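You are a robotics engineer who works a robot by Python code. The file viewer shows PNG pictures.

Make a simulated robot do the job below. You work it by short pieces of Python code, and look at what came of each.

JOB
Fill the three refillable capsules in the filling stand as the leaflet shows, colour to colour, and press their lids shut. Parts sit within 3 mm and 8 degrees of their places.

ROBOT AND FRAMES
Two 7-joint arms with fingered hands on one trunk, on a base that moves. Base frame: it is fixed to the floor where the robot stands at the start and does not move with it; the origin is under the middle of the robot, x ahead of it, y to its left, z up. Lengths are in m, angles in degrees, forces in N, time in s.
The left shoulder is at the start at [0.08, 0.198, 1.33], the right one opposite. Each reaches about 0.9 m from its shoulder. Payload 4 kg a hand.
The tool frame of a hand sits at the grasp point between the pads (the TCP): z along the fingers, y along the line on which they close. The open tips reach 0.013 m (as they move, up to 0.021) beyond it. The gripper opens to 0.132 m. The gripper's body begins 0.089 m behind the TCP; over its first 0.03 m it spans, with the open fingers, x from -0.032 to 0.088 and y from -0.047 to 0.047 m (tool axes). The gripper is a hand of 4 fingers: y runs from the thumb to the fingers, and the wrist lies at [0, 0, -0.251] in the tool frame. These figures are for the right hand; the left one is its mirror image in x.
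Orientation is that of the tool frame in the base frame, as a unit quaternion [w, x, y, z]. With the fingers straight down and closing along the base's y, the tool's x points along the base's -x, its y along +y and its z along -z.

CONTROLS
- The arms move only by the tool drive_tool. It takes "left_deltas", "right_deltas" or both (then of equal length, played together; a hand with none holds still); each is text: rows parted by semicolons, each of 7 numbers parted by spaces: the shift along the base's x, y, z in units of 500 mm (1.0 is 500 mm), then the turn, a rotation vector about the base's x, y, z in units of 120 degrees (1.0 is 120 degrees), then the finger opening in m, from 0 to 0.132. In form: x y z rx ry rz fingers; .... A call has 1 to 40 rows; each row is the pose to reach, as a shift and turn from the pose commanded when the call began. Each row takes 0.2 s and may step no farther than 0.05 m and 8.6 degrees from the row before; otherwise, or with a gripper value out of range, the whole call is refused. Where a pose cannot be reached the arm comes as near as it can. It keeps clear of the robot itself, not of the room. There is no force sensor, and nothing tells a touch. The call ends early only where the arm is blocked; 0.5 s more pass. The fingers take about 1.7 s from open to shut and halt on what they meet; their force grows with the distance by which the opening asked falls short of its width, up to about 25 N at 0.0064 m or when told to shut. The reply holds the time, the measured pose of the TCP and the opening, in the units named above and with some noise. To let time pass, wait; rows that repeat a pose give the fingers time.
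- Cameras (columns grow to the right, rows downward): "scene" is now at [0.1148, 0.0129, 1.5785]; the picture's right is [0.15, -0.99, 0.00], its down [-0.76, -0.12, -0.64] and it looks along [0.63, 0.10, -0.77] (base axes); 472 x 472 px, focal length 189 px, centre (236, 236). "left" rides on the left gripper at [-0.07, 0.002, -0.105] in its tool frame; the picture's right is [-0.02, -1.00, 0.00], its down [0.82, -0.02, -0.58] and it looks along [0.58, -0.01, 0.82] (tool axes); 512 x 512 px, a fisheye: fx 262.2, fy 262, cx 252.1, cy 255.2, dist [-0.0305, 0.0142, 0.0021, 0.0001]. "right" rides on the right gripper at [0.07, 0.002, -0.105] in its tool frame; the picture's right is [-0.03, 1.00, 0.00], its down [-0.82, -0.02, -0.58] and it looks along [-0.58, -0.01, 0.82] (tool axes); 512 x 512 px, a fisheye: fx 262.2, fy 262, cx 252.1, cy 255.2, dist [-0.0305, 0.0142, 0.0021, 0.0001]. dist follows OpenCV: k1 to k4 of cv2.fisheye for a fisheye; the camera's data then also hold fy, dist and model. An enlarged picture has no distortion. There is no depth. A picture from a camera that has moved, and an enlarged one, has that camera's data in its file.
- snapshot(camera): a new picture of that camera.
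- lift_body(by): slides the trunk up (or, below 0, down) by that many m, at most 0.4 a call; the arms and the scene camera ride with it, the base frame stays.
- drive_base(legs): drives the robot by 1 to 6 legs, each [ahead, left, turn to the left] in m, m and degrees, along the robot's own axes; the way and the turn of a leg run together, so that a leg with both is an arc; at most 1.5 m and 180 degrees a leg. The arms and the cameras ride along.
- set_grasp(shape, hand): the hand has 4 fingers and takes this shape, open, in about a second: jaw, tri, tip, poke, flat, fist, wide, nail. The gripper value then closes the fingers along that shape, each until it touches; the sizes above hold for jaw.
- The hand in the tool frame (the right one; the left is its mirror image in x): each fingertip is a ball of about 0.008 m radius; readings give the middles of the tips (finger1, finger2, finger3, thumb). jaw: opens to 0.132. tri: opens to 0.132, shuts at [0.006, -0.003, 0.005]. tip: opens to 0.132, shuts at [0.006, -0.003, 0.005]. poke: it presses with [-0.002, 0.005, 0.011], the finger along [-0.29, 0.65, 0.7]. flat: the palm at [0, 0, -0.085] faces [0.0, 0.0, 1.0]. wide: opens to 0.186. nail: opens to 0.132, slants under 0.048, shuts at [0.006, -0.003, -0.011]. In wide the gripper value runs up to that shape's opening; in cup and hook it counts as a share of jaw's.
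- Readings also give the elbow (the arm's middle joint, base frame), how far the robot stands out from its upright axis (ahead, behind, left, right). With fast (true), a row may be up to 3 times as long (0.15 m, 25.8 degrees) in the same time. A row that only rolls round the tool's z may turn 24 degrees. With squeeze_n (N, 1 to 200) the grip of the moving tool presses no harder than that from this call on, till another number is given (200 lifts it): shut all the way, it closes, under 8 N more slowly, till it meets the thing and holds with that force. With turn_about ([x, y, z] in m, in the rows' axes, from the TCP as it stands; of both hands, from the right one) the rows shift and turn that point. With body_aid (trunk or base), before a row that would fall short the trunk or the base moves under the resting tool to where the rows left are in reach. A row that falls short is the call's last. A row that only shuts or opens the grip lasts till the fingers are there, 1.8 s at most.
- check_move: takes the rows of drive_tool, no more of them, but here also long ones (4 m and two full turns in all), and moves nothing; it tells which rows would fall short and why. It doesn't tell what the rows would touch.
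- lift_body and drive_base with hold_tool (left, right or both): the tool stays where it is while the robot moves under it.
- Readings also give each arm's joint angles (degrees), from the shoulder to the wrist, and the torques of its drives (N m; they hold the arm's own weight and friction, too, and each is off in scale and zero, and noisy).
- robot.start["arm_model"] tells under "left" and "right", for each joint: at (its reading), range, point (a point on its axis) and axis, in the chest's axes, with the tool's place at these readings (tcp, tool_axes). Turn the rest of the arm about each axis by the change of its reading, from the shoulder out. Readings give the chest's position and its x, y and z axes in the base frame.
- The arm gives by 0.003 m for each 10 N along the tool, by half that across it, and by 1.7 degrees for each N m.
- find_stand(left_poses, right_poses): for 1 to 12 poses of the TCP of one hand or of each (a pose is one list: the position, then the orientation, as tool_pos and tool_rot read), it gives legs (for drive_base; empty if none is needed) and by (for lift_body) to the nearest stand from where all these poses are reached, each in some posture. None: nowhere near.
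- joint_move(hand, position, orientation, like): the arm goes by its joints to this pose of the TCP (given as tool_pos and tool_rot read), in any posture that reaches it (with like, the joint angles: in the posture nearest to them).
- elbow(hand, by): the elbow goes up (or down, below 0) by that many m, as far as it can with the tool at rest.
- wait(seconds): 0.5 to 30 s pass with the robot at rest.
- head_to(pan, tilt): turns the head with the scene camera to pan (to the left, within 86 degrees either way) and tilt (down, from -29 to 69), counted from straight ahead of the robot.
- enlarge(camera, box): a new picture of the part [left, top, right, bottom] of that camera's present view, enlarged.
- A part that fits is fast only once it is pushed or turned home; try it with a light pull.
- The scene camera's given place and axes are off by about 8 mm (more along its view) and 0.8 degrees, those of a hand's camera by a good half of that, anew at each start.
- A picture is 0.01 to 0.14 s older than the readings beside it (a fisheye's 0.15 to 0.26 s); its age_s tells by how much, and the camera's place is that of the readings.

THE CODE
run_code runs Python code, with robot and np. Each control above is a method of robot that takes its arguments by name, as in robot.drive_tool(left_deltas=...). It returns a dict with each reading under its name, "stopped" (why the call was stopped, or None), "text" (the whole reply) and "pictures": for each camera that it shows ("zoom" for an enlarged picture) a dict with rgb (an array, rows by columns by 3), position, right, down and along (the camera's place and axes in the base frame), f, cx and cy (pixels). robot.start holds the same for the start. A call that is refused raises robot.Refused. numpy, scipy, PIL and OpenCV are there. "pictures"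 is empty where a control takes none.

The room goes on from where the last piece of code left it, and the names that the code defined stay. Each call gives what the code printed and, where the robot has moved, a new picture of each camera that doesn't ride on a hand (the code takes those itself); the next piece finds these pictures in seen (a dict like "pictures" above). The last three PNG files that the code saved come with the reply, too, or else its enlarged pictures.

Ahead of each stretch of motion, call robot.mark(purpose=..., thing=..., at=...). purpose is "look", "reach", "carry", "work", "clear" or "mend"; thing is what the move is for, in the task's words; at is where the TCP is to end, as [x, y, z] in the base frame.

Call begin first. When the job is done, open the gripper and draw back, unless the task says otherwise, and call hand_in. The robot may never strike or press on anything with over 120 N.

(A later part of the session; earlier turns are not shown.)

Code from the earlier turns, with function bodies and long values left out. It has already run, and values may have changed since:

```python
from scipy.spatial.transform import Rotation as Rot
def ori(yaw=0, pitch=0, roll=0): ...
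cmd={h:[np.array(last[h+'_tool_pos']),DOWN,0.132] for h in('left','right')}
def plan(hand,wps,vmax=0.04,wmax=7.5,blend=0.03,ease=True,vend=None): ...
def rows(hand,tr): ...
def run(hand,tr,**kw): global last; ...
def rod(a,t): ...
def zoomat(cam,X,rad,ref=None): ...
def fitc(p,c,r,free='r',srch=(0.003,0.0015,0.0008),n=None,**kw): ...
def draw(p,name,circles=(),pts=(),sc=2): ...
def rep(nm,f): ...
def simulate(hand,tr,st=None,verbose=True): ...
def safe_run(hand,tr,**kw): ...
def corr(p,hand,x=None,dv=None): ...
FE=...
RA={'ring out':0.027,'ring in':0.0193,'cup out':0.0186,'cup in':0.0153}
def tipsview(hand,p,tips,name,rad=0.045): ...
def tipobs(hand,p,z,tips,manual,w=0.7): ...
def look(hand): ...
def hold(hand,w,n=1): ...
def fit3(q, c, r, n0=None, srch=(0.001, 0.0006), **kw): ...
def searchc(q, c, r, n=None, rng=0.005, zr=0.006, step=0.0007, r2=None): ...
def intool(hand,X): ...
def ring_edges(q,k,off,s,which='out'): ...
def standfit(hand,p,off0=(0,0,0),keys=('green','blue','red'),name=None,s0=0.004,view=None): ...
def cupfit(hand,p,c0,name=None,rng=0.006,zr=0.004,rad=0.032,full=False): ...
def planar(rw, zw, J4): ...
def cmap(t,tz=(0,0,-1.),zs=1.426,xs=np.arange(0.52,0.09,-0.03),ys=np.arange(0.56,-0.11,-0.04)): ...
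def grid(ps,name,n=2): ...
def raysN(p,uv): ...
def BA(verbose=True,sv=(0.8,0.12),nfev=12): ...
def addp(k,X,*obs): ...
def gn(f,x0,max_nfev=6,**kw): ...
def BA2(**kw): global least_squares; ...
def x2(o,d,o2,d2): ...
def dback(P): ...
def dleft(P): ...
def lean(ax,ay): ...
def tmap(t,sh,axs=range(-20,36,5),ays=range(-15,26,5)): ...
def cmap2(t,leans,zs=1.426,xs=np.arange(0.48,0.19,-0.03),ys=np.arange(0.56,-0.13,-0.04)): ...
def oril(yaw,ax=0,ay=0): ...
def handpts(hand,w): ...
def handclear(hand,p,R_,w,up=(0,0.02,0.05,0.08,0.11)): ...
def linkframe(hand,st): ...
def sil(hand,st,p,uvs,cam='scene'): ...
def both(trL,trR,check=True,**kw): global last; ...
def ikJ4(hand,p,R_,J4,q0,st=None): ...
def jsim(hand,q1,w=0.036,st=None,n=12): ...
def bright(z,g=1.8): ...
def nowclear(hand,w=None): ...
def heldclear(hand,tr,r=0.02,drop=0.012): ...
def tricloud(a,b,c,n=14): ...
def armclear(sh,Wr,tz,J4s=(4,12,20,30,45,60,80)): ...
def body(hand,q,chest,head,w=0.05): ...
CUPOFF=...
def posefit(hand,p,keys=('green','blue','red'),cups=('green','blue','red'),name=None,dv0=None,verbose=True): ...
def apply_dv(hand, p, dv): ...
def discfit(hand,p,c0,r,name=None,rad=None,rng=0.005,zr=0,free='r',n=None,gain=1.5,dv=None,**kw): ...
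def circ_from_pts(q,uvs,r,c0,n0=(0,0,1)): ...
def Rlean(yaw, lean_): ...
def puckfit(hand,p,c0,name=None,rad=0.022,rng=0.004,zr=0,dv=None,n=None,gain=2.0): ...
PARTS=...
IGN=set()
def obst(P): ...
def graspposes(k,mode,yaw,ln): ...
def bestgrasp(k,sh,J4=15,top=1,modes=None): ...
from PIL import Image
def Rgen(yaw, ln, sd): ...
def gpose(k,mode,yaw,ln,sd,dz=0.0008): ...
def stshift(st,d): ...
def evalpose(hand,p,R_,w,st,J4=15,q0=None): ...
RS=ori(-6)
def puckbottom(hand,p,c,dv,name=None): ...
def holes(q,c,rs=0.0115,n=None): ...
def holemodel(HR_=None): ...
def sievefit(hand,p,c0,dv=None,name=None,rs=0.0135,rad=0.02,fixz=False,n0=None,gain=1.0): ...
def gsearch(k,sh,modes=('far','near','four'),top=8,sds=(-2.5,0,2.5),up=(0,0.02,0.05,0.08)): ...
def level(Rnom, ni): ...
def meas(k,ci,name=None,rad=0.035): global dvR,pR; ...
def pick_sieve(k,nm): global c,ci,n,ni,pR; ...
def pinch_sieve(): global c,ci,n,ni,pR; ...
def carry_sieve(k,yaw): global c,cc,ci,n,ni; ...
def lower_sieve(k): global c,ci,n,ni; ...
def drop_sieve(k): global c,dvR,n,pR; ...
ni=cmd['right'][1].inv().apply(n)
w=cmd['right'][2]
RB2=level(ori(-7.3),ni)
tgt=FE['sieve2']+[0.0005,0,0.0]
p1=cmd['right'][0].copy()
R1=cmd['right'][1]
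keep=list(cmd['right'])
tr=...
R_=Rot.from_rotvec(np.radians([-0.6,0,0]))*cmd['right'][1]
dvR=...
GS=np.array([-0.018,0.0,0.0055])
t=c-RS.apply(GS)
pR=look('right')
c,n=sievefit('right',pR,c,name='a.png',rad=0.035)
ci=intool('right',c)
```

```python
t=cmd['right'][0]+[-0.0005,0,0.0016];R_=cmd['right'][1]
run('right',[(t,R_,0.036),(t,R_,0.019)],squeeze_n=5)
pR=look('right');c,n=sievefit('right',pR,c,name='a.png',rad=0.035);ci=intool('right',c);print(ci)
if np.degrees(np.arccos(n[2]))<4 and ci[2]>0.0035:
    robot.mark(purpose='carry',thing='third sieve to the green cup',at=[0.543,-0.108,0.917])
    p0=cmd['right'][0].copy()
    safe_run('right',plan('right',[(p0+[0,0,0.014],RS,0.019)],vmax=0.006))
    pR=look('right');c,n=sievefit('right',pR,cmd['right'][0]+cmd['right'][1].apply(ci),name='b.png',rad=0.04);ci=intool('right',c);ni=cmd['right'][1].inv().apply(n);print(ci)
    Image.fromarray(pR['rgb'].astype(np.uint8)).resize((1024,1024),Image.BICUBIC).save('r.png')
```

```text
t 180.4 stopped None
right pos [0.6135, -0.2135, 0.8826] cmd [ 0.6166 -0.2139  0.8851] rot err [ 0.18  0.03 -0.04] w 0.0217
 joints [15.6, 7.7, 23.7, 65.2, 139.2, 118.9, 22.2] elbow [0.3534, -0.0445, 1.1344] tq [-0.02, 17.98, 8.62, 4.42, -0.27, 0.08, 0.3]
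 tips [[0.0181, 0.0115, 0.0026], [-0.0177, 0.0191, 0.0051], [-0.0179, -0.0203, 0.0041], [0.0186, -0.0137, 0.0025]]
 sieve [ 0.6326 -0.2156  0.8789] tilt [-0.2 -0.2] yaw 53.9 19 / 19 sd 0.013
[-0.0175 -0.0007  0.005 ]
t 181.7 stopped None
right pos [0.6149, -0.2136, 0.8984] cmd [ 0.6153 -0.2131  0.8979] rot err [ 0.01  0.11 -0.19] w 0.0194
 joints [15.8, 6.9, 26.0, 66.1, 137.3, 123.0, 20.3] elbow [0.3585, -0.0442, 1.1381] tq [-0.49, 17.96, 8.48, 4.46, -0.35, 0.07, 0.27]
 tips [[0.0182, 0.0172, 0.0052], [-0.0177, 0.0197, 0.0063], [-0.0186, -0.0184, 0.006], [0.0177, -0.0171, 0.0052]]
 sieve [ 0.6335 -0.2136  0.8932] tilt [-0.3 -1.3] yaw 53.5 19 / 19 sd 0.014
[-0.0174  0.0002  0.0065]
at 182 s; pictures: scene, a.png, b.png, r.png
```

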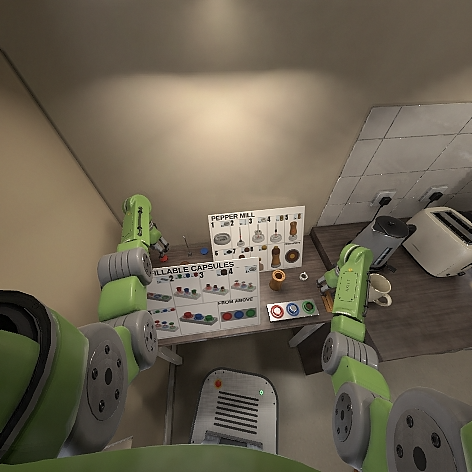

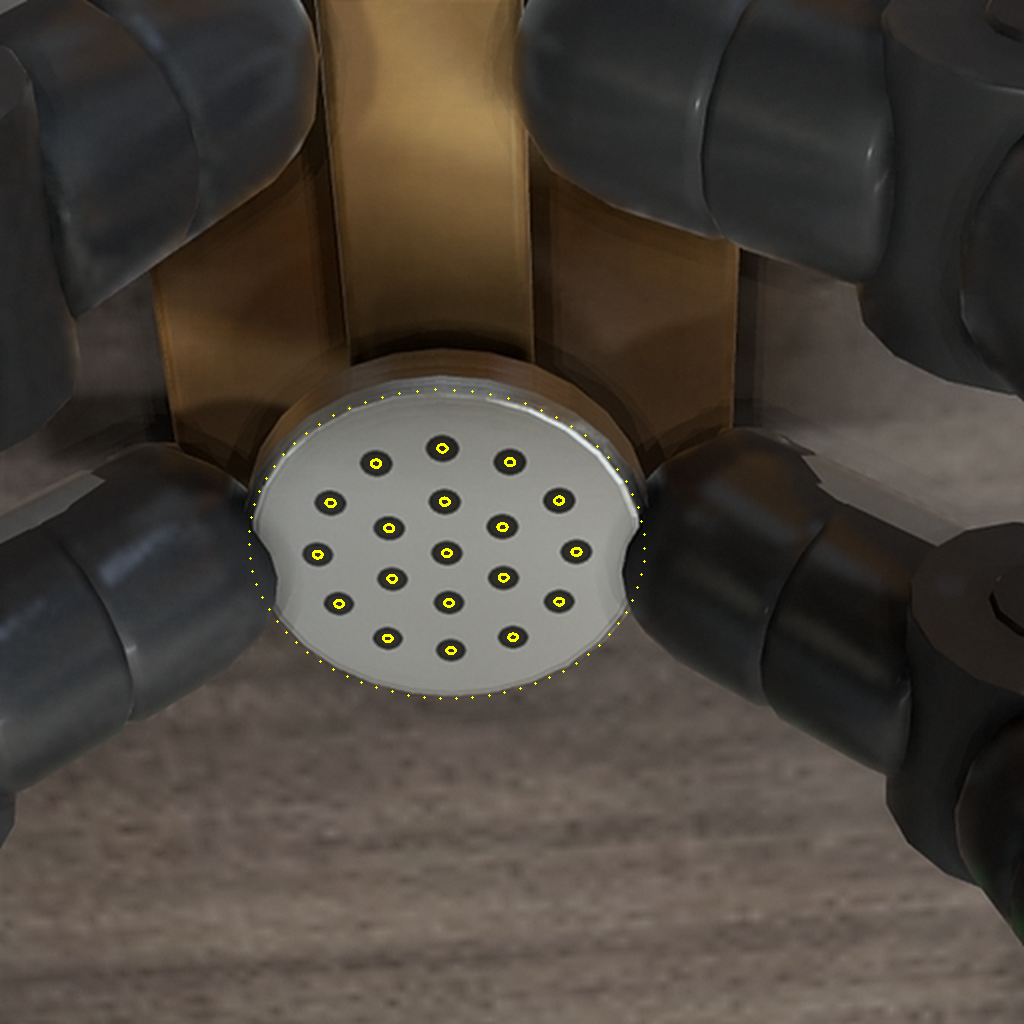

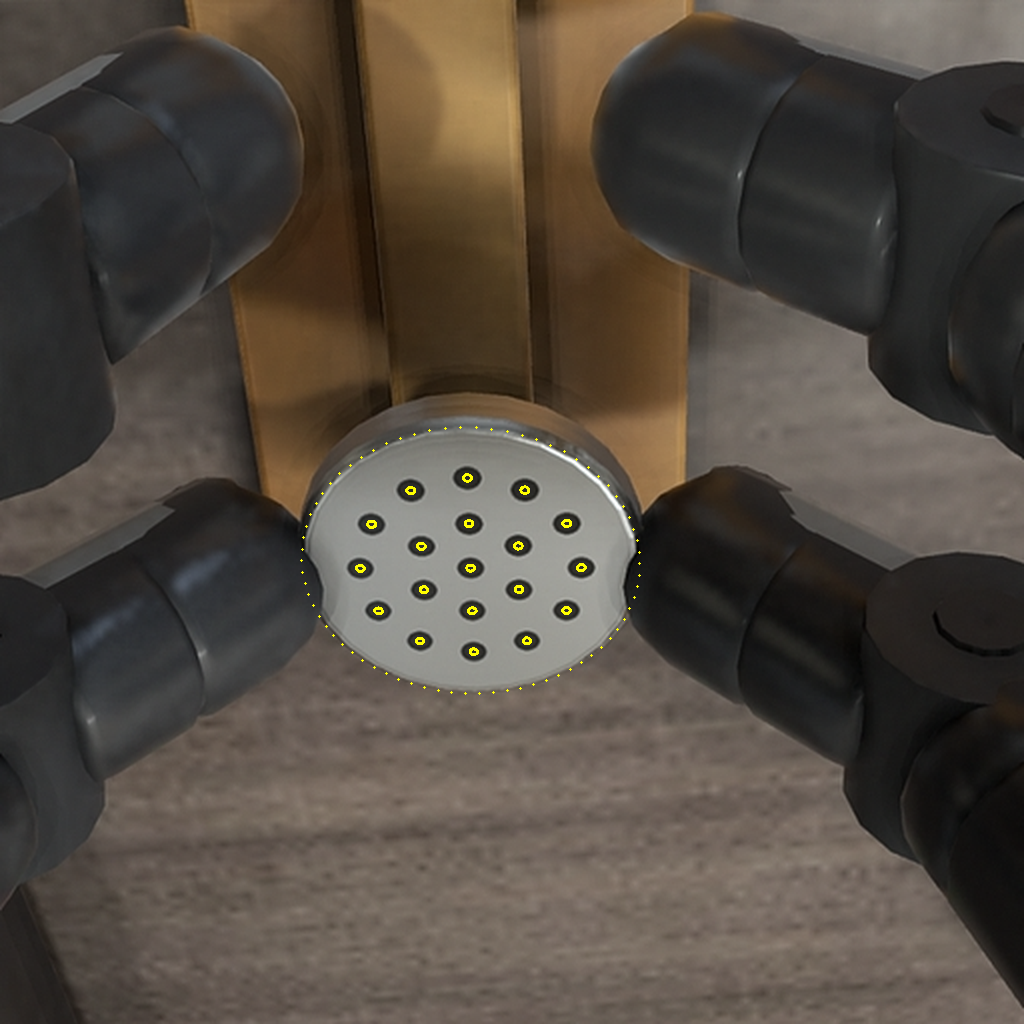

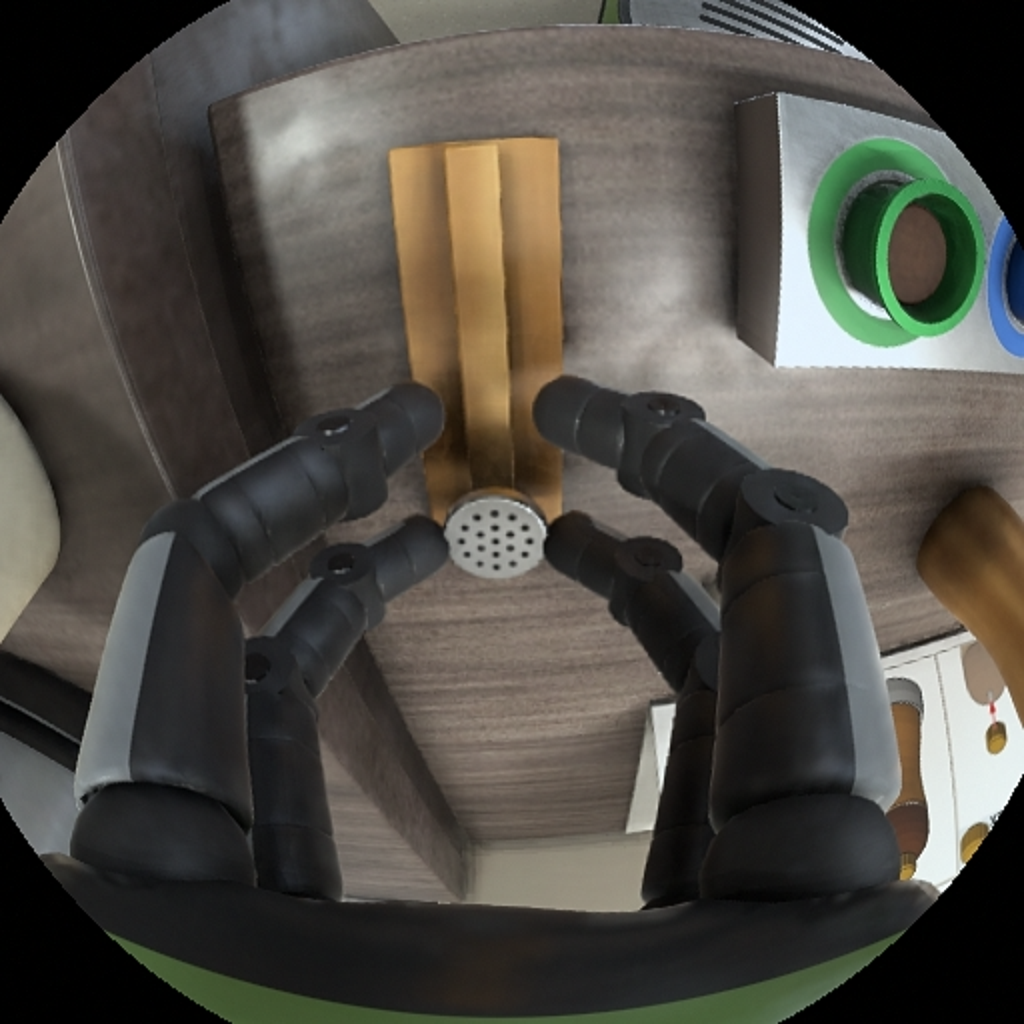

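```python
dvR=posefit('right',pR,dv0=dvR,keys=('green','blue'),cups=());apply_dv('right',pR,dvR)
cg=FE['ring green']+CUPOFF['green']
q=corr(zoomat('right',cg,0.03,pR),'right',dv=dvR);g=fit3(q,cg,RA['cup in']);print((g[0]-cg)*1000)
carry_sieve('green',0)
if np.degrees(np.arccos(n[2]))<3: lower_sieve('green')
```

```text
pose dv [-3.31 -0.41 -0.99 -0.14  0.13 -0.08] [('green', 'ring out', 104), ('green', 'ring in', 24), ('blue', 'ring out', 66), ('blue', 'ring in', 31)] inl 1.0 sd 0.066
  fit3 [ 0.5607 -0.1081  0.9019] tilt [0.1  0.05] 117 / 119 sd 0.027
[ 0.3069  0.0244 -0.1675]
worst (0.013, 'cups', 'tip', 7)
t 183.8 stopped None
right pos [0.5459, -0.1088, 0.9273] cmd [ 0.543  -0.1081  0.9287] rot err [ 0.2  -0.17  0.23] w 0.0197
 joints [6.5, -19.1, 37.9, 88.1, 128.3, 135.2, 14.8] elbow [0.2652, 0.018, 1.1276] tq [-0.15, 8.9, 7.67, 4.71, -0.27, 0.08, 0.26]
 tips [[0.0182, 0.0172, 0.0052], [-0.0178, 0.0189, 0.0053], [-0.0185, -0.0193, 0.0046], [0.0177, -0.0171, 0.0052]]
 pose dv [-1.87 -0.15 -0.7  -0.02 -0.02  0.07] [('green', 'ring out', 75), ('green', 'ring in', 11), ('green', 'cup', 71), ('blue', 'ring out', 86), ('blue', 'ring in', 24), ('red', 'ring out', 83), ('red', 'ring in', 13), ('red', 'cup', 107)] inl 0.99 sd 0.111
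 sieve [ 0.5616 -0.1086  0.9221] tilt [-0.1 -1.4] yaw 0.1 19 / 20 sd 0.015
 in tool [-0.017  -0.0003  0.0062] off [ 1.24 -0.54 20.1 ]
move [-1.2358  0.5445 -9.7843]
t 185.5 stopped None
right pos [0.5438, -0.1092, 0.9179] cmd [ 0.5434 -0.1077  0.9186] rot err [ 0.07  0.08 -0.07] w 0.0191
 joints [6.7, -18.8, 36.2, 88.2, 130.0, 132.9, 16.3] elbow [0.2658, 0.0179, 1.1225] tq [0.27, 10.28, 7.22, 4.29, -0.15, -0.07, 0.26]
 tips [[0.0182, 0.0172, 0.0052], [-0.018, 0.0189, 0.0058], [-0.018, -0.018, 0.0058], [0.0177, -0.0171, 0.0052]]
 pose dv [-1.31  1.19 -0.21  0.02 -0.07 -0.1 ] [('green', 'ring out', 59), ('green', 'ring in', 11), ('green', 'cup', 46), ('blue', 'ring out', 64), ('blue', 'ring in', 31), ('red', 'ring out', 79), ('red', 'ring in', 19), ('red', 'cup', 111)] inl 0.99 sd 0.109
 sieve [ 0.5596 -0.1077  0.9128] tilt [-0.3  0.1] yaw 0.0 19 / 19 sd 0.015
 in tool [-0.0169  0.      0.0065] off [-0.81  0.43 10.76]
at 186 s; pictures: scene, b.png, a.png
```

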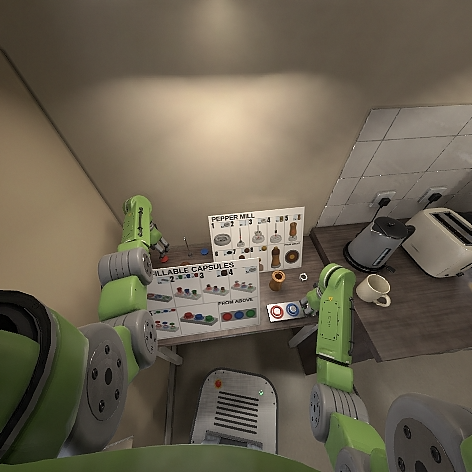

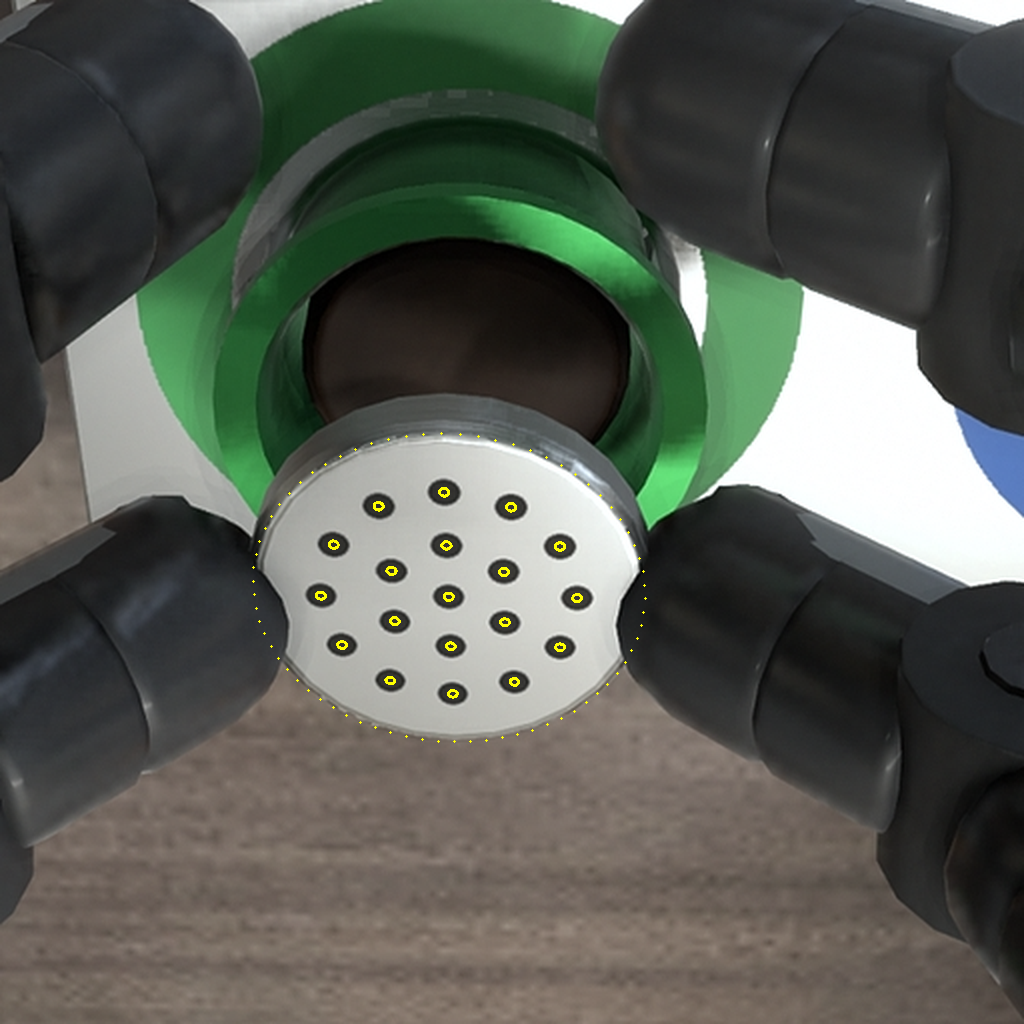

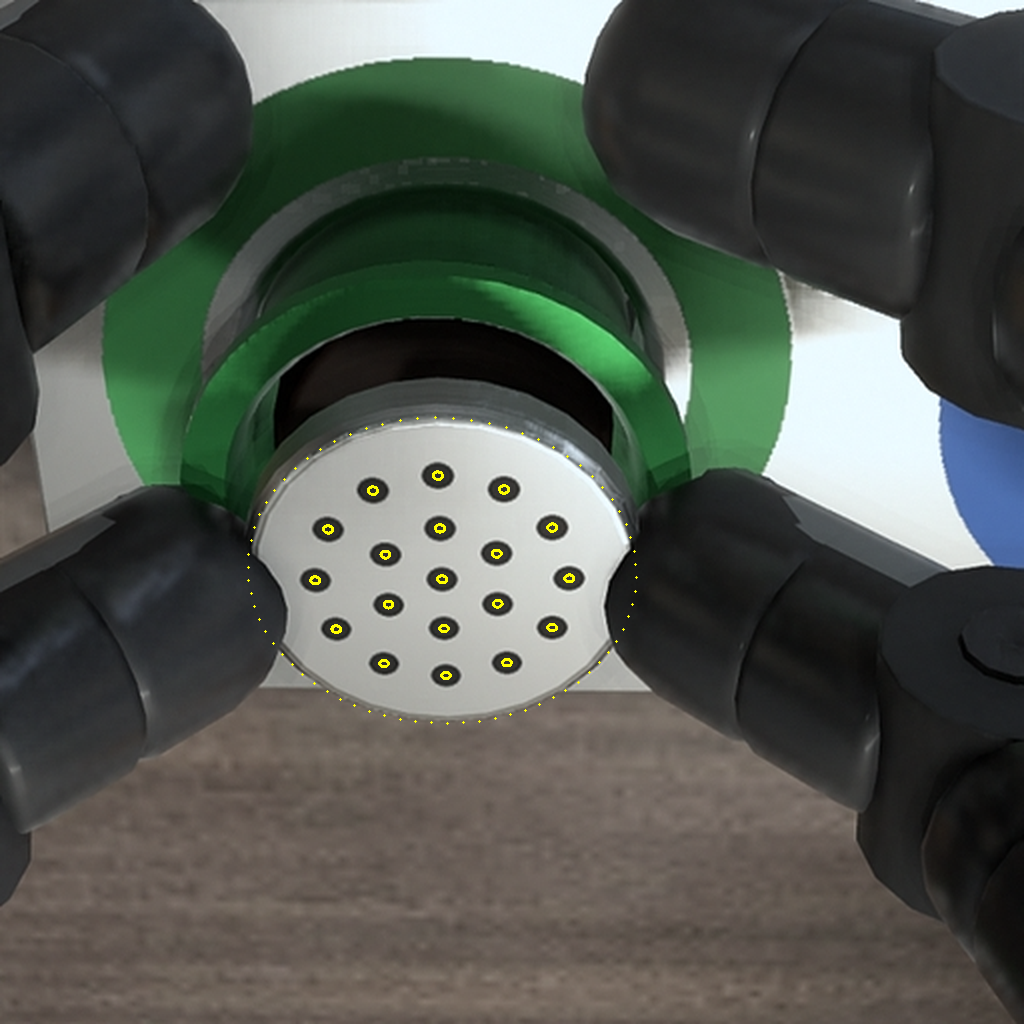

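```python
CUPOFF['green']=CUPOFF['green']+[0.0003,0,0];cc=FE['ring green']+CUPOFF['green']
t=cmd['right'][0]+[0.0011,-0.0003,-0.0002];R_=cmd['right'][1]
run('right',[(t,R_,cmd['right'][2])])
c,n=meas('green',ci)
if np.linalg.norm((c-cc)[:2])<0.0011: drop_sieve('green')
```

```text
t 186.1 stopped None
right pos [0.546, -0.109, 0.9177] cmd [ 0.5438 -0.1079  0.9191] rot err [ 0.01  0.2  -0.06] w 0.0191
 joints [6.6, -18.6, 36.0, 88.0, 130.1, 132.8, 16.5] elbow [0.2641, 0.02, 1.1235] tq [-0.3, 10.1, 7.41, 4.49, -0.32, -0.01, 0.31]
 tips [[0.0182, 0.0172, 0.0052], [-0.018, 0.0184, 0.0055], [-0.0177, -0.0193, 0.0047], [0.0177, -0.0171, 0.0052]]
 pose dv [-3.51 -0.55 -0.6  -0.02 -0.21 -0.05] [('green', 'ring out', 58), ('green', 'ring in', 14), ('green', 'cup', 51), ('blue', 'ring out', 63), ('blue', 'ring in', 33), ('red', 'ring out', 79), ('red', 'ring in', 20), ('red', 'cup', 110)] inl 0.99 sd 0.093
 sieve [ 0.5598 -0.1086  0.9124] tilt [-0.4 -1.3] yaw 0.0 19 / 19 sd 0.016
 in tool [-0.0169 -0.0004  0.0067] off [-0.9  -0.53 10.36]
t 187.3 stopped None
right pos [0.5458, -0.1089, 0.9175] cmd [ 0.5429 -0.1082  0.9191] rot err [ 0.06  0.23 -0.04] w 0.046
 joints [6.6, -18.6, 36.0, 88.0, 130.1, 132.8, 16.4] elbow [0.2641, 0.02, 1.1235] tq [-0.32, 9.24, 7.62, 4.35, -0.28, -0.01, 0.31]
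 tips [[0.0183, 0.0306, 0.0044], [-0.0175, 0.0299, 0.0045], [-0.0171, -0.0302, 0.0049], [0.0176, -0.0307, 0.0054]]
 pose dv [-1.93 -0.39 -0.59 -0.04 -0.03 -0.04] [('green', 'ring out', 126), ('green', 'ring in', 28), ('green', 'cup', 106), ('blue', 'ring out', 40), ('blue', 'ring in', 20), ('red', 'ring out', 76), ('red', 'ring in', 15), ('red', 'cup', 74)] inl 1.0 sd 0.089
 sieve [ 0.5617 -0.1083  0.8976] tilt [-0.  0.] yaw 58.2 19 / 19 sd 0.011
in cup [ 0.9564 -0.2252 -4.4252]
at 187 s; pictures: scene, c.png
```

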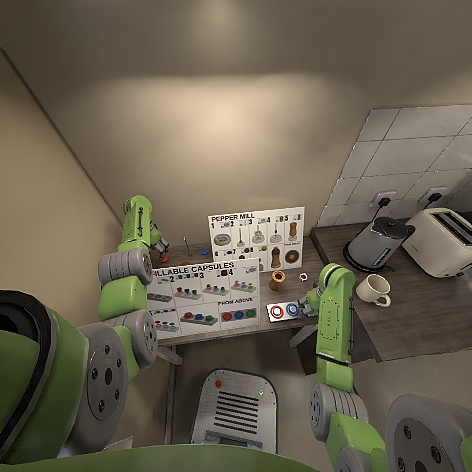

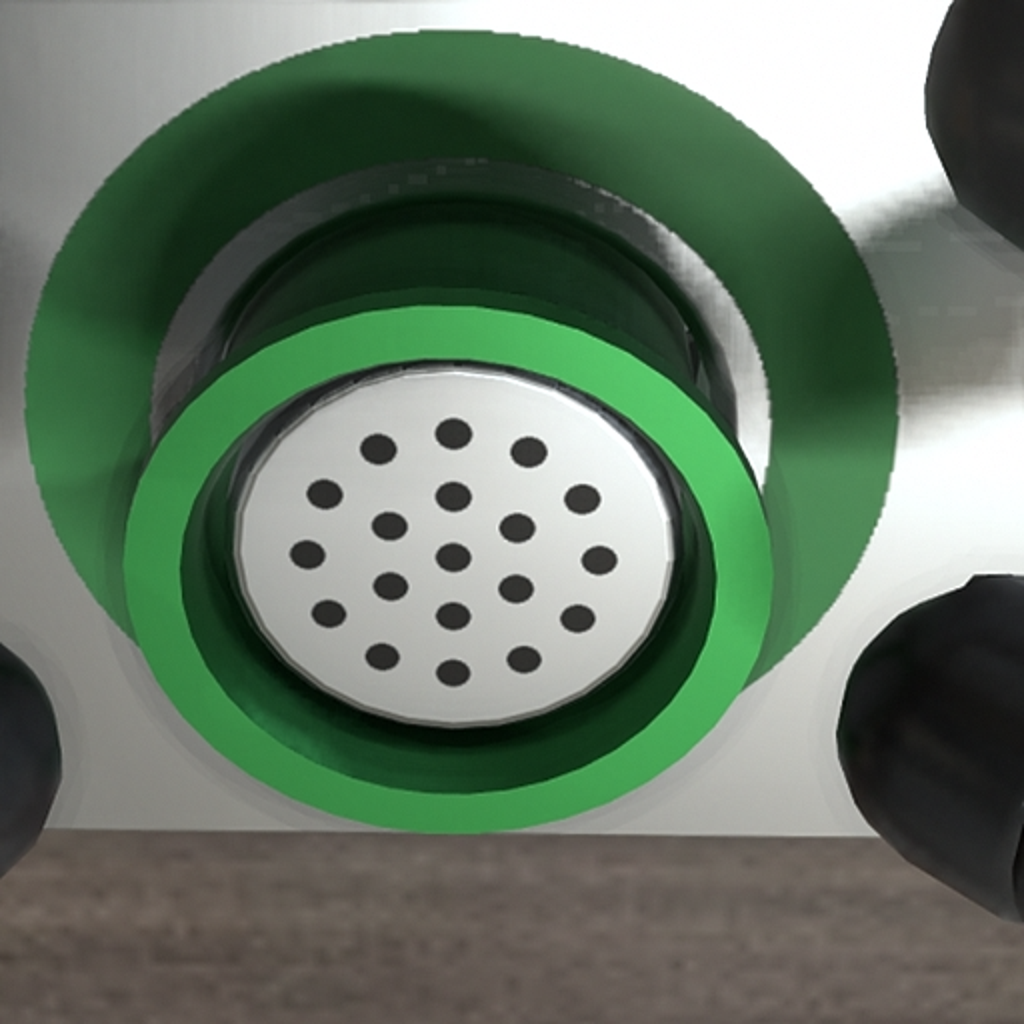

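```python
pL=look('left')
g,q=discfit('left',pL,np.array([0.9055,0.507,0.872]),0.0184,name='a.png',rng=0.006)
PARTS['lid red']=(g[0][0],g[0][1],0.0187,0.872);IGN.clear();IGN.add('lid red')
tLr,RLr=gpose('lid red','far',-205,5,0,0.0);print(tLr)
trL=plan('left',[(tLr+[-0.002,0,0.045],RLr,0.047),(tLr+[0,0,0.018],RLr,0.047)],vmax=0.02)
simulate('left',trL+[(tLr,RLr,0.047)])
p0=cmd['right'][0].copy()
trR=plan('right',[(p0+[-0.004,-0.006,0.04],cmd['right'][1],0.05),((0.49,-0.21,0.965),ori(28),0.06),((0.45,-0.28,0.965),ori(58),0.07)],vmax=0.035)
simulate('right',trR);print(robot.check_move(right_deltas=rows('right',trR))['text'])
```

```text
disc [0.9042 0.5087 0.872 ] r 0.01821 118 sd 0.071
[0.8884 0.5161 0.8785]
0 [0.8821 0.513  0.9545] [  27.   28.   44.   13.   32. -108.  -90.] 0.0 0.0 [(0.029, 'back', 'wrist'), (0.049, 'leaf', 'elbow')]
1 [0.8842 0.5145 0.9395] [  27.   30.   39.   13.   30. -105.  -92.] 0.0 0.0 [(0.027, 'back', 'wrist'), (0.042, 'leaf', 'elbow')]
2 [0.8861 0.5157 0.9245] [  28.   33.   34.   13.   29. -102.  -93.] 0.0 0.0 [(0.025, 'back', 'wrist'), (0.036, 'leaf', 'elbow')]
3 [0.8874 0.5161 0.9094] [ 28.  36.  29.  13.  27. -98. -94.] 0.0 0.0 [(0.023, 'back', 'wrist'), (0.027, 'mbase', 'tip')]
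4 [0.8881 0.5161 0.9003] [ 28.  38.  25.  13.  26. -96. -95.] 0.0 0.0 [(0.023, 'back', 'wrist'), (0.023, 'mbase', 'tip')]
5 [0.8884 0.5161 0.8965] [ 28.  39.  24.  13.  26. -95. -96.] 0.0 0.0 [(0.022, 'back', 'wrist'), (0.022, 'mbase', 'tip')]
6 [0.8884 0.5161 0.8785] [ 28.  44.  15.  13.  24. -91. -97.] 0.0 0.0 [(0.021, 'mbase', 'tip'), (0.022, 'back', 'wrist')]
worst (0.021, 'mbase', 'tip', 6)
0 [ 0.5424 -0.1104  0.9351] [  7. -20.  39.  88. 127. 137.  13.] 0.0 0.0 [(0.021, 'cups', 'tip'), (0.034, 'stand', 'tip')]
1 [ 0.5362 -0.1214  0.957 ] [  9. -22.  45.  88. 124. 142.   5.] 0.0 0.0 [(0.041, 'cups', 'tip'), (0.056, 'stand', 'tip')]
2 [ 0.5237 -0.1453  0.9608] [ 14. -24.  48.  86. 124. 142.  -6.] 0.0 0.0 [(0.045, 'cups', 'tip'), (0.06, 'stand', 'tip')]
3 [ 0.5109 -0.1699  0.9624] [ 19. -24.  50.  84. 125. 141. -18.] 0.0 0.0 [(0.054, 'cups', 'tip'), (0.062, 'stand', 'tip')]
4 [ 0.4991 -0.1924  0.9638] [ 23. -24.  52.  81. 126. 140. -29.] 0.0 0.0 [(0.061, 'counter', 'tip'), (0.069, 'stand', 'tip')]
5 [ 0.4884 -0.2124  0.9646] [ 27. -24.  54.  78. 126. 140. -39.] 0.0 0.0 [(0.049, 'counter', 'tip'), (0.063, 'mug', 'finger')]
6 [ 0.4774 -0.2321  0.965 ] [ 31. -23.  55.  76. 127. 138. -49.] 0.0 0.0 [(0.042, 'counter', 'tip'), (0.051, 'mug', 'finger')]
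7 [ 0.4675 -0.2493  0.965 ] [ 34. -22.  56.  73. 128. 137. -58.] 0.0 0.0 [(0.041, 'counter', 'tip'), (0.042, 'mug', 'finger')]
8 [ 0.4581 -0.2659  0.965 ] [ 36. -21.  57.  71. 129. 136. -67.] 0.0 0.0 [(0.036, 'mug', 'finger'), (0.041, 'counter', 'tip')]
9 [ 0.4524 -0.2759  0.965 ] [ 38. -20.  58.  69. 129. 135. -72.] 0.0 0.0 [(0.034, 'mug', 'finger'), (0.041, 'counter', 'tip')]
10 [ 0.45  -0.28   0.965] [ 39. -20.  58.  68. 130. 135. -75.] 0.0 0.0 [(0.033, 'mug', 'finger'), (0.041, 'counter', 'tip')]
worst (0.021, 'cups', 'tip', 0)
every row is in reach
right fingertips at the last pose, as now bent (base frame): [[0.415, -0.28, 0.959], [0.435, -0.25, 0.959], [0.486, -0.282, 0.959], [0.468, -0.313, 0.959]]
at 187 s; pictures: scene, a.png
```

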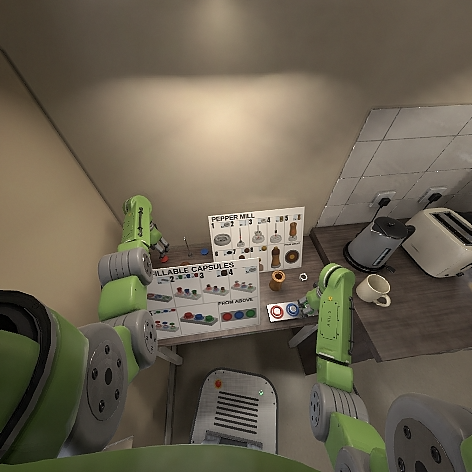

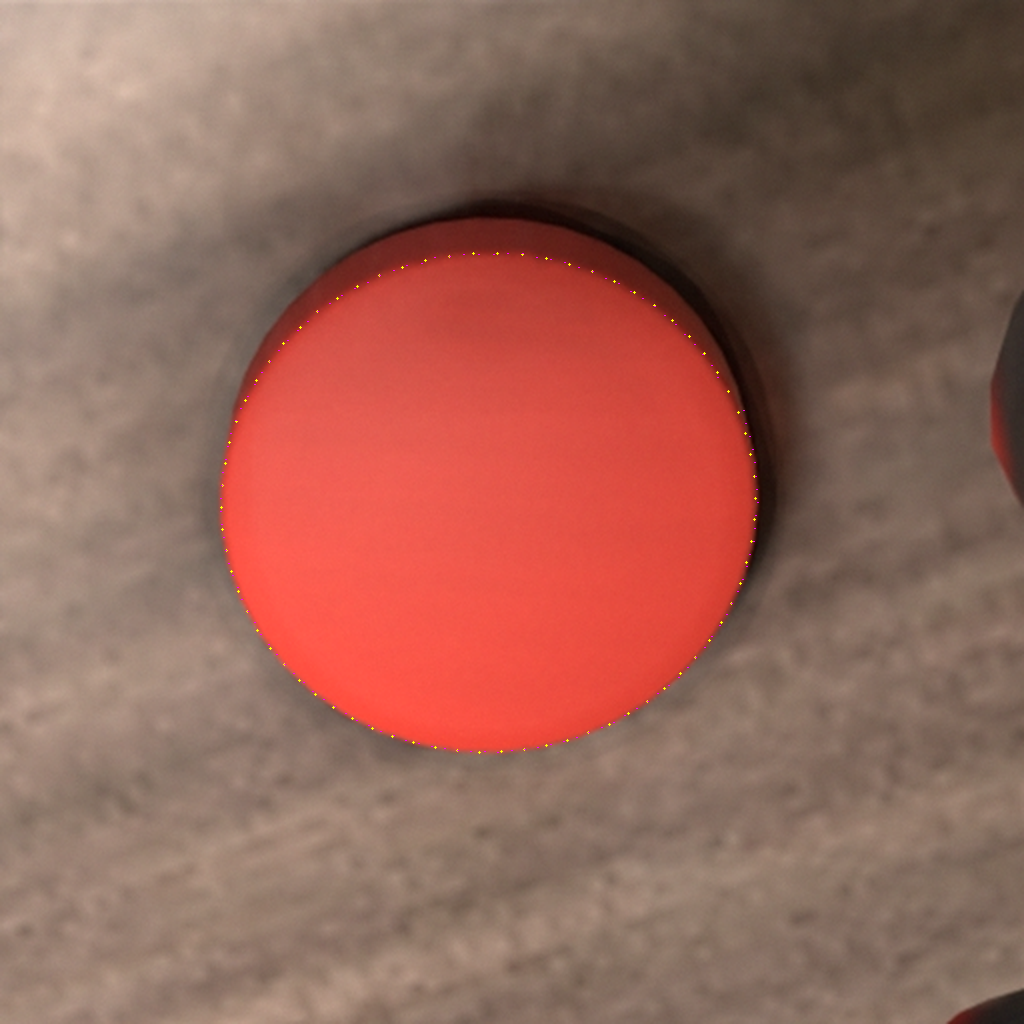

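```python
gA,qA=g,q;poseA=list(cmd['left']);inA=None
robot.mark(purpose='reach',thing='red lid',at=tLr.round(3).tolist())
trL2=hold('left',0.046,max(0,len(trR)-len(trL)))+trL
both(trL2,trR);nowclear('left')
pL=look('left');g,q=discfit('left',pL,gA[0],0.0183,name='a.png',rng=0.006);print(intool('left',g[0]))
print('dz by pose',poseA[0][2]-cmd['left'][0][2])
g2,q2=discfit('left',pL,np.array([0.824,0.567,0.882]),0.03,rng=0.004) if False else (None,None)
pR=look('right');dvR=posefit('right',pR,dv0=dvR)
Image.fromarray(pR['rgb'].astype(np.uint8)).resize((1024,1024),Image.BICUBIC).save('r.png')
Image.fromarray(pL['rgb'].astype(np.uint8)).resize((1024,1024),Image.BICUBIC).save('l.png')
```

```text
t 190.1 stopped None
left pos [0.8902, 0.5158, 0.8962] cmd [0.8884 0.5161 0.8965] rot err [-0.04  0.06 -0.09] w 0.045
 joints [27.7, 38.4, 23.9, 15.0, 27.0, -97.6, -95.0] elbow [0.6241, 0.4578, 1.252] tq [-0.41, 15.94, 11.55, 6.32, -0.06, -0.16, -0.11]
 tips [[-0.0185, 0.0308, 0.0047], [0.018, 0.0303, 0.0049], [0.0179, -0.0306, 0.005], [-0.0182, -0.0306, 0.0059]]
t 190.1 stopped None
right pos [0.452, -0.2811, 0.9645] cmd [ 0.45  -0.28   0.965] rot err [0.26 0.01 0.05] w 0.0683
 joints [38.6, -20.1, 59.2, 67.4, 129.3, 135.8, -75.1] elbow [0.2808, -0.0326, 1.1627] tq [-0.47, 11.27, 8.8, 4.77, -0.25, -0.06, 0.33]
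 tips [[0.0179, 0.0427, 0.0047], [-0.0189, 0.0419, 0.005], [-0.0176, -0.0418, 0.0056], [0.0179, -0.0424, 0.0051]]
 clear now [(0.02, 'leaf', 'elbow'), (0.021, 'back', 'wrist'), (0.024, 'mbase', 'tip')] trunk [-0.842, -0.002]
 disc [0.9052 0.5089 0.872 ] r 0.01835 112 sd 0.102
[0.0209 0.0009 0.025 ]
dz by pose 0.0632190230595765
 pose dv [ 0.35  2.35 -0.84 -0.07  0.    0.03] [('green', 'ring out', 117), ('green', 'ring in', 48), ('green', 'cup', 113), ('blue', 'ring out', 104), ('blue', 'ring in', 38), ('blue', 'cup', 88), ('red', 'ring out', 54), ('red', 'cup', 106)] inl 0.99 sd 0.092
at 190 s; pictures: scene, a.png, r.png, l.png
```

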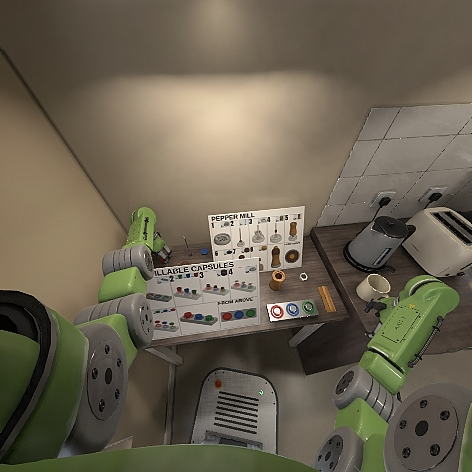

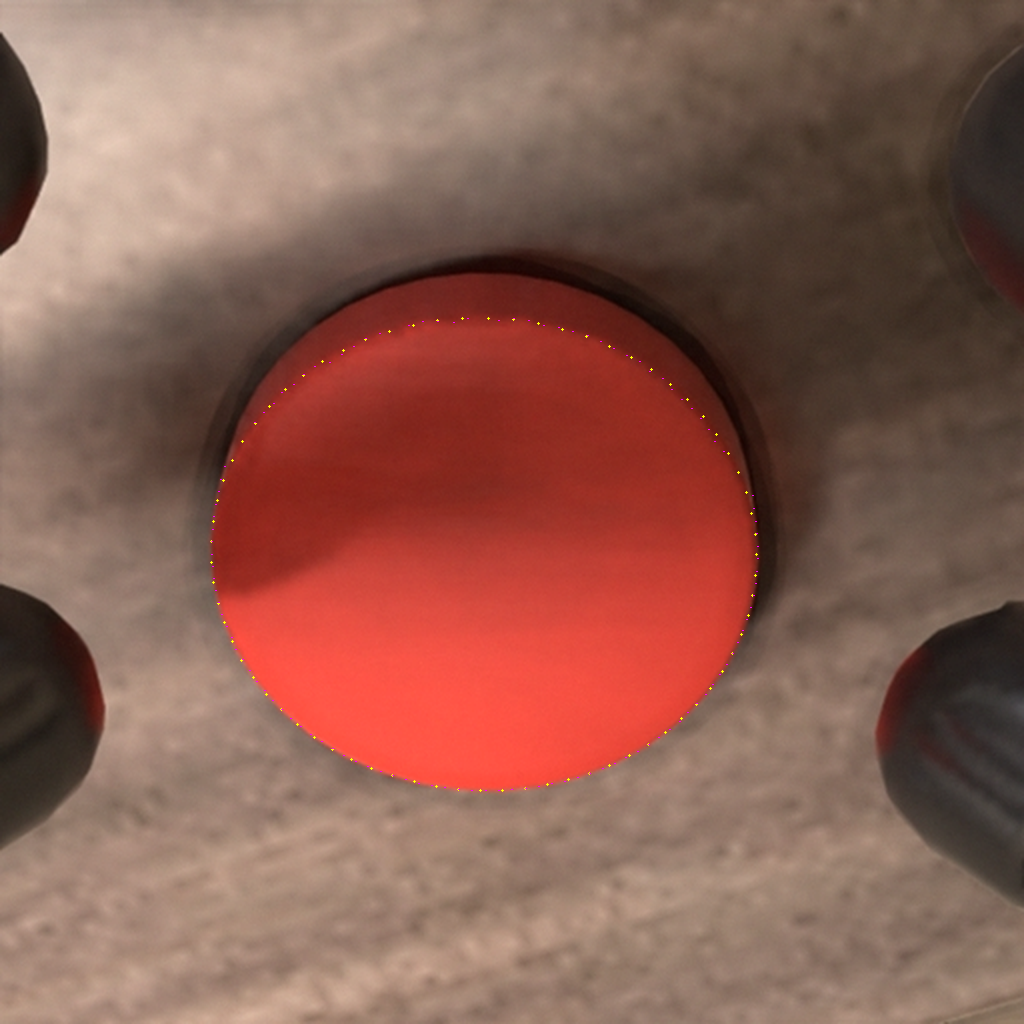

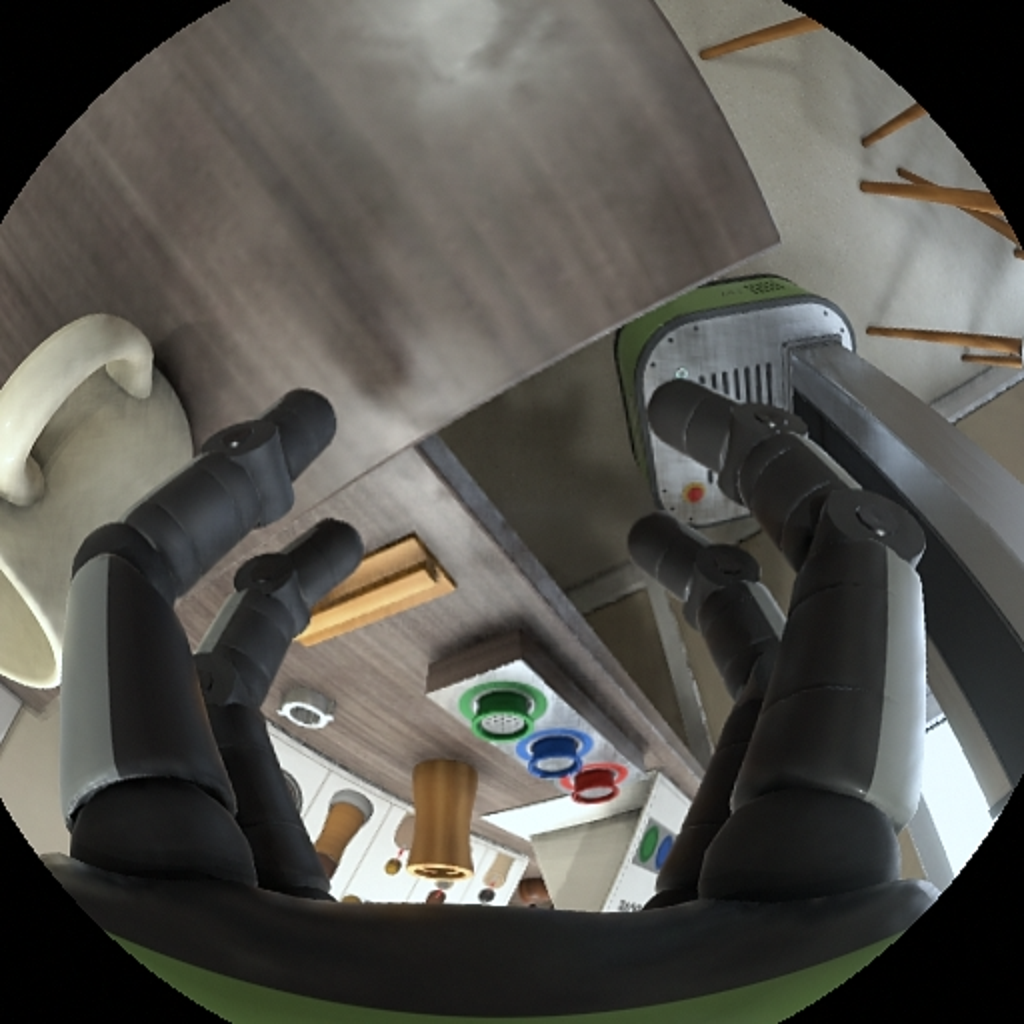

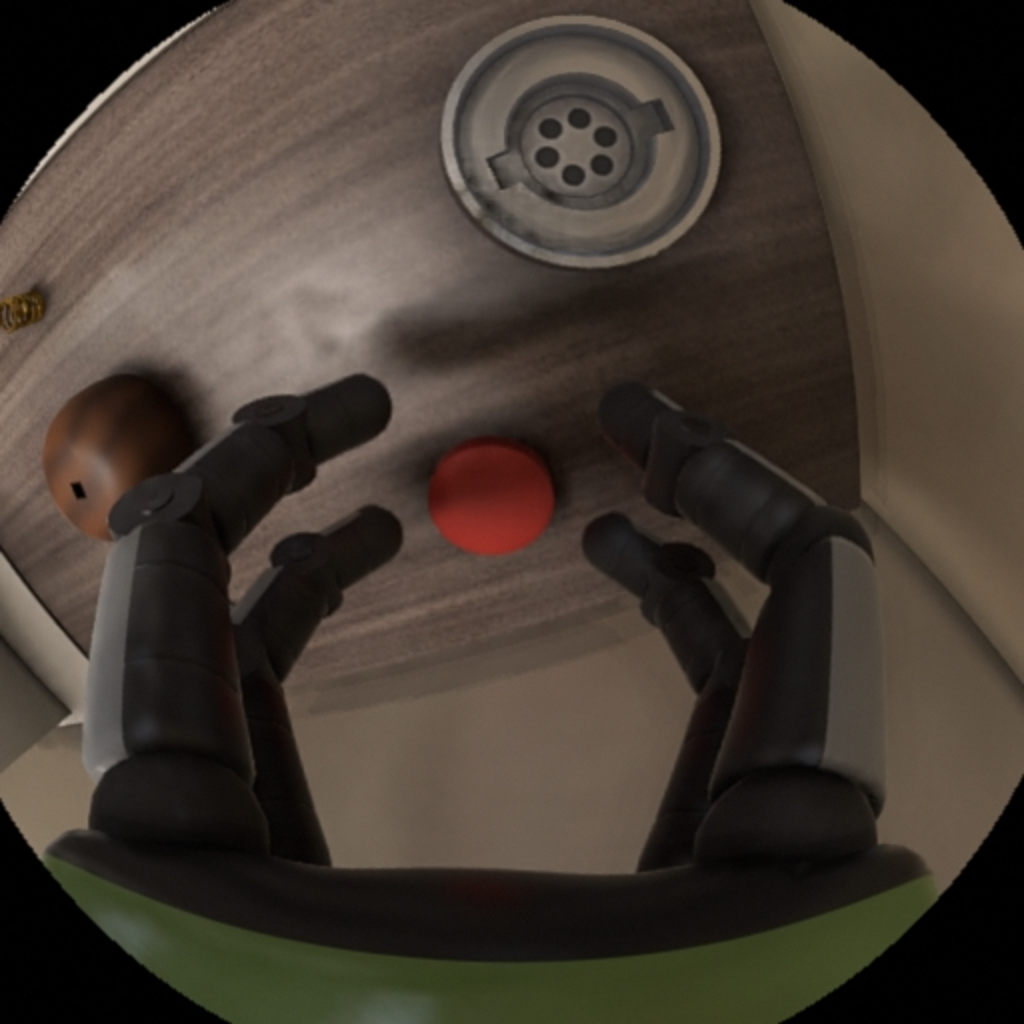

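```python
RLID=0.0184
def lidfit(hand,p,c0,name=None,dv=None,rng=0.003,zr=0.003,full=False,n=None,gain=1.5,rad=0.032):
    zz=zoomat(hand,c0,rad,p);q=corr(zz,hand,dv=dv);c=searchc(q,c0,RLID,n=n,rng=rng,zr=zr)
    if full: g=fit3(q,c,RLID,n0=n,thr=1.0)
    else:
        g=fitc(q,c,RLID,free='z',srch=(0.001,0.0006),n=n,thr=1.0);rep(' lid',g);g=(g[0],RLID,n)
    if name: draw(bright(q,gain),name,[g])
    return g[0],g[2]
c,_=lidfit('left',pL,g[0])
GL=np.array([0.018,0,0.0048]);t=c-RLr.apply(GL);print((t-cmd['left'][0])*1000)
safe_run('left',plan('left',[(t+[0,0,0.007],RLr,0.047),(t,RLr,0.047)],vmax=0.009));nowclear('left')
pL=look('left');c,_=lidfit('left',pL,c,name='a.png');ci=intool('left',c);print(ci,(ci-GL)*1000)
```

```text
lid [0.9053 0.5088 0.8717] r 0.01840 114 sd 0.105
[  0.8108  -1.4396 -20.6184]
t 191.8 stopped None
left pos [0.891, 0.514, 0.8767] cmd [0.8895 0.5162 0.8781] rot err [ 0.32  0.1  -0.11] w 0.0453
 joints [27.2, 43.9, 14.7, 14.5, 24.2, -92.0, -96.6] elbow [0.6319, 0.4556, 1.2526] tq [0.44, 16.19, 10.3, 5.91, -0.26, -0.03, -0.11]
 tips [[-0.0185, 0.0308, 0.0047], [0.018, 0.0303, 0.0049], [0.0179, -0.0306, 0.005], [-0.0182, -0.0306, 0.0059]]
 clear now [(0.017, 'leaf', 'elbow'), (0.021, 'back', 'wrist'), (0.024, 'mbase', 'tip')] trunk [-0.842, -0.002]
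 lid [0.9058 0.5092 0.8697] r 0.01840 113 sd 0.097
[ 0.0171 -0.0006  0.0057] [-0.858  -0.6291  0.897 ]
at 192 s; pictures: scene, a.png
```

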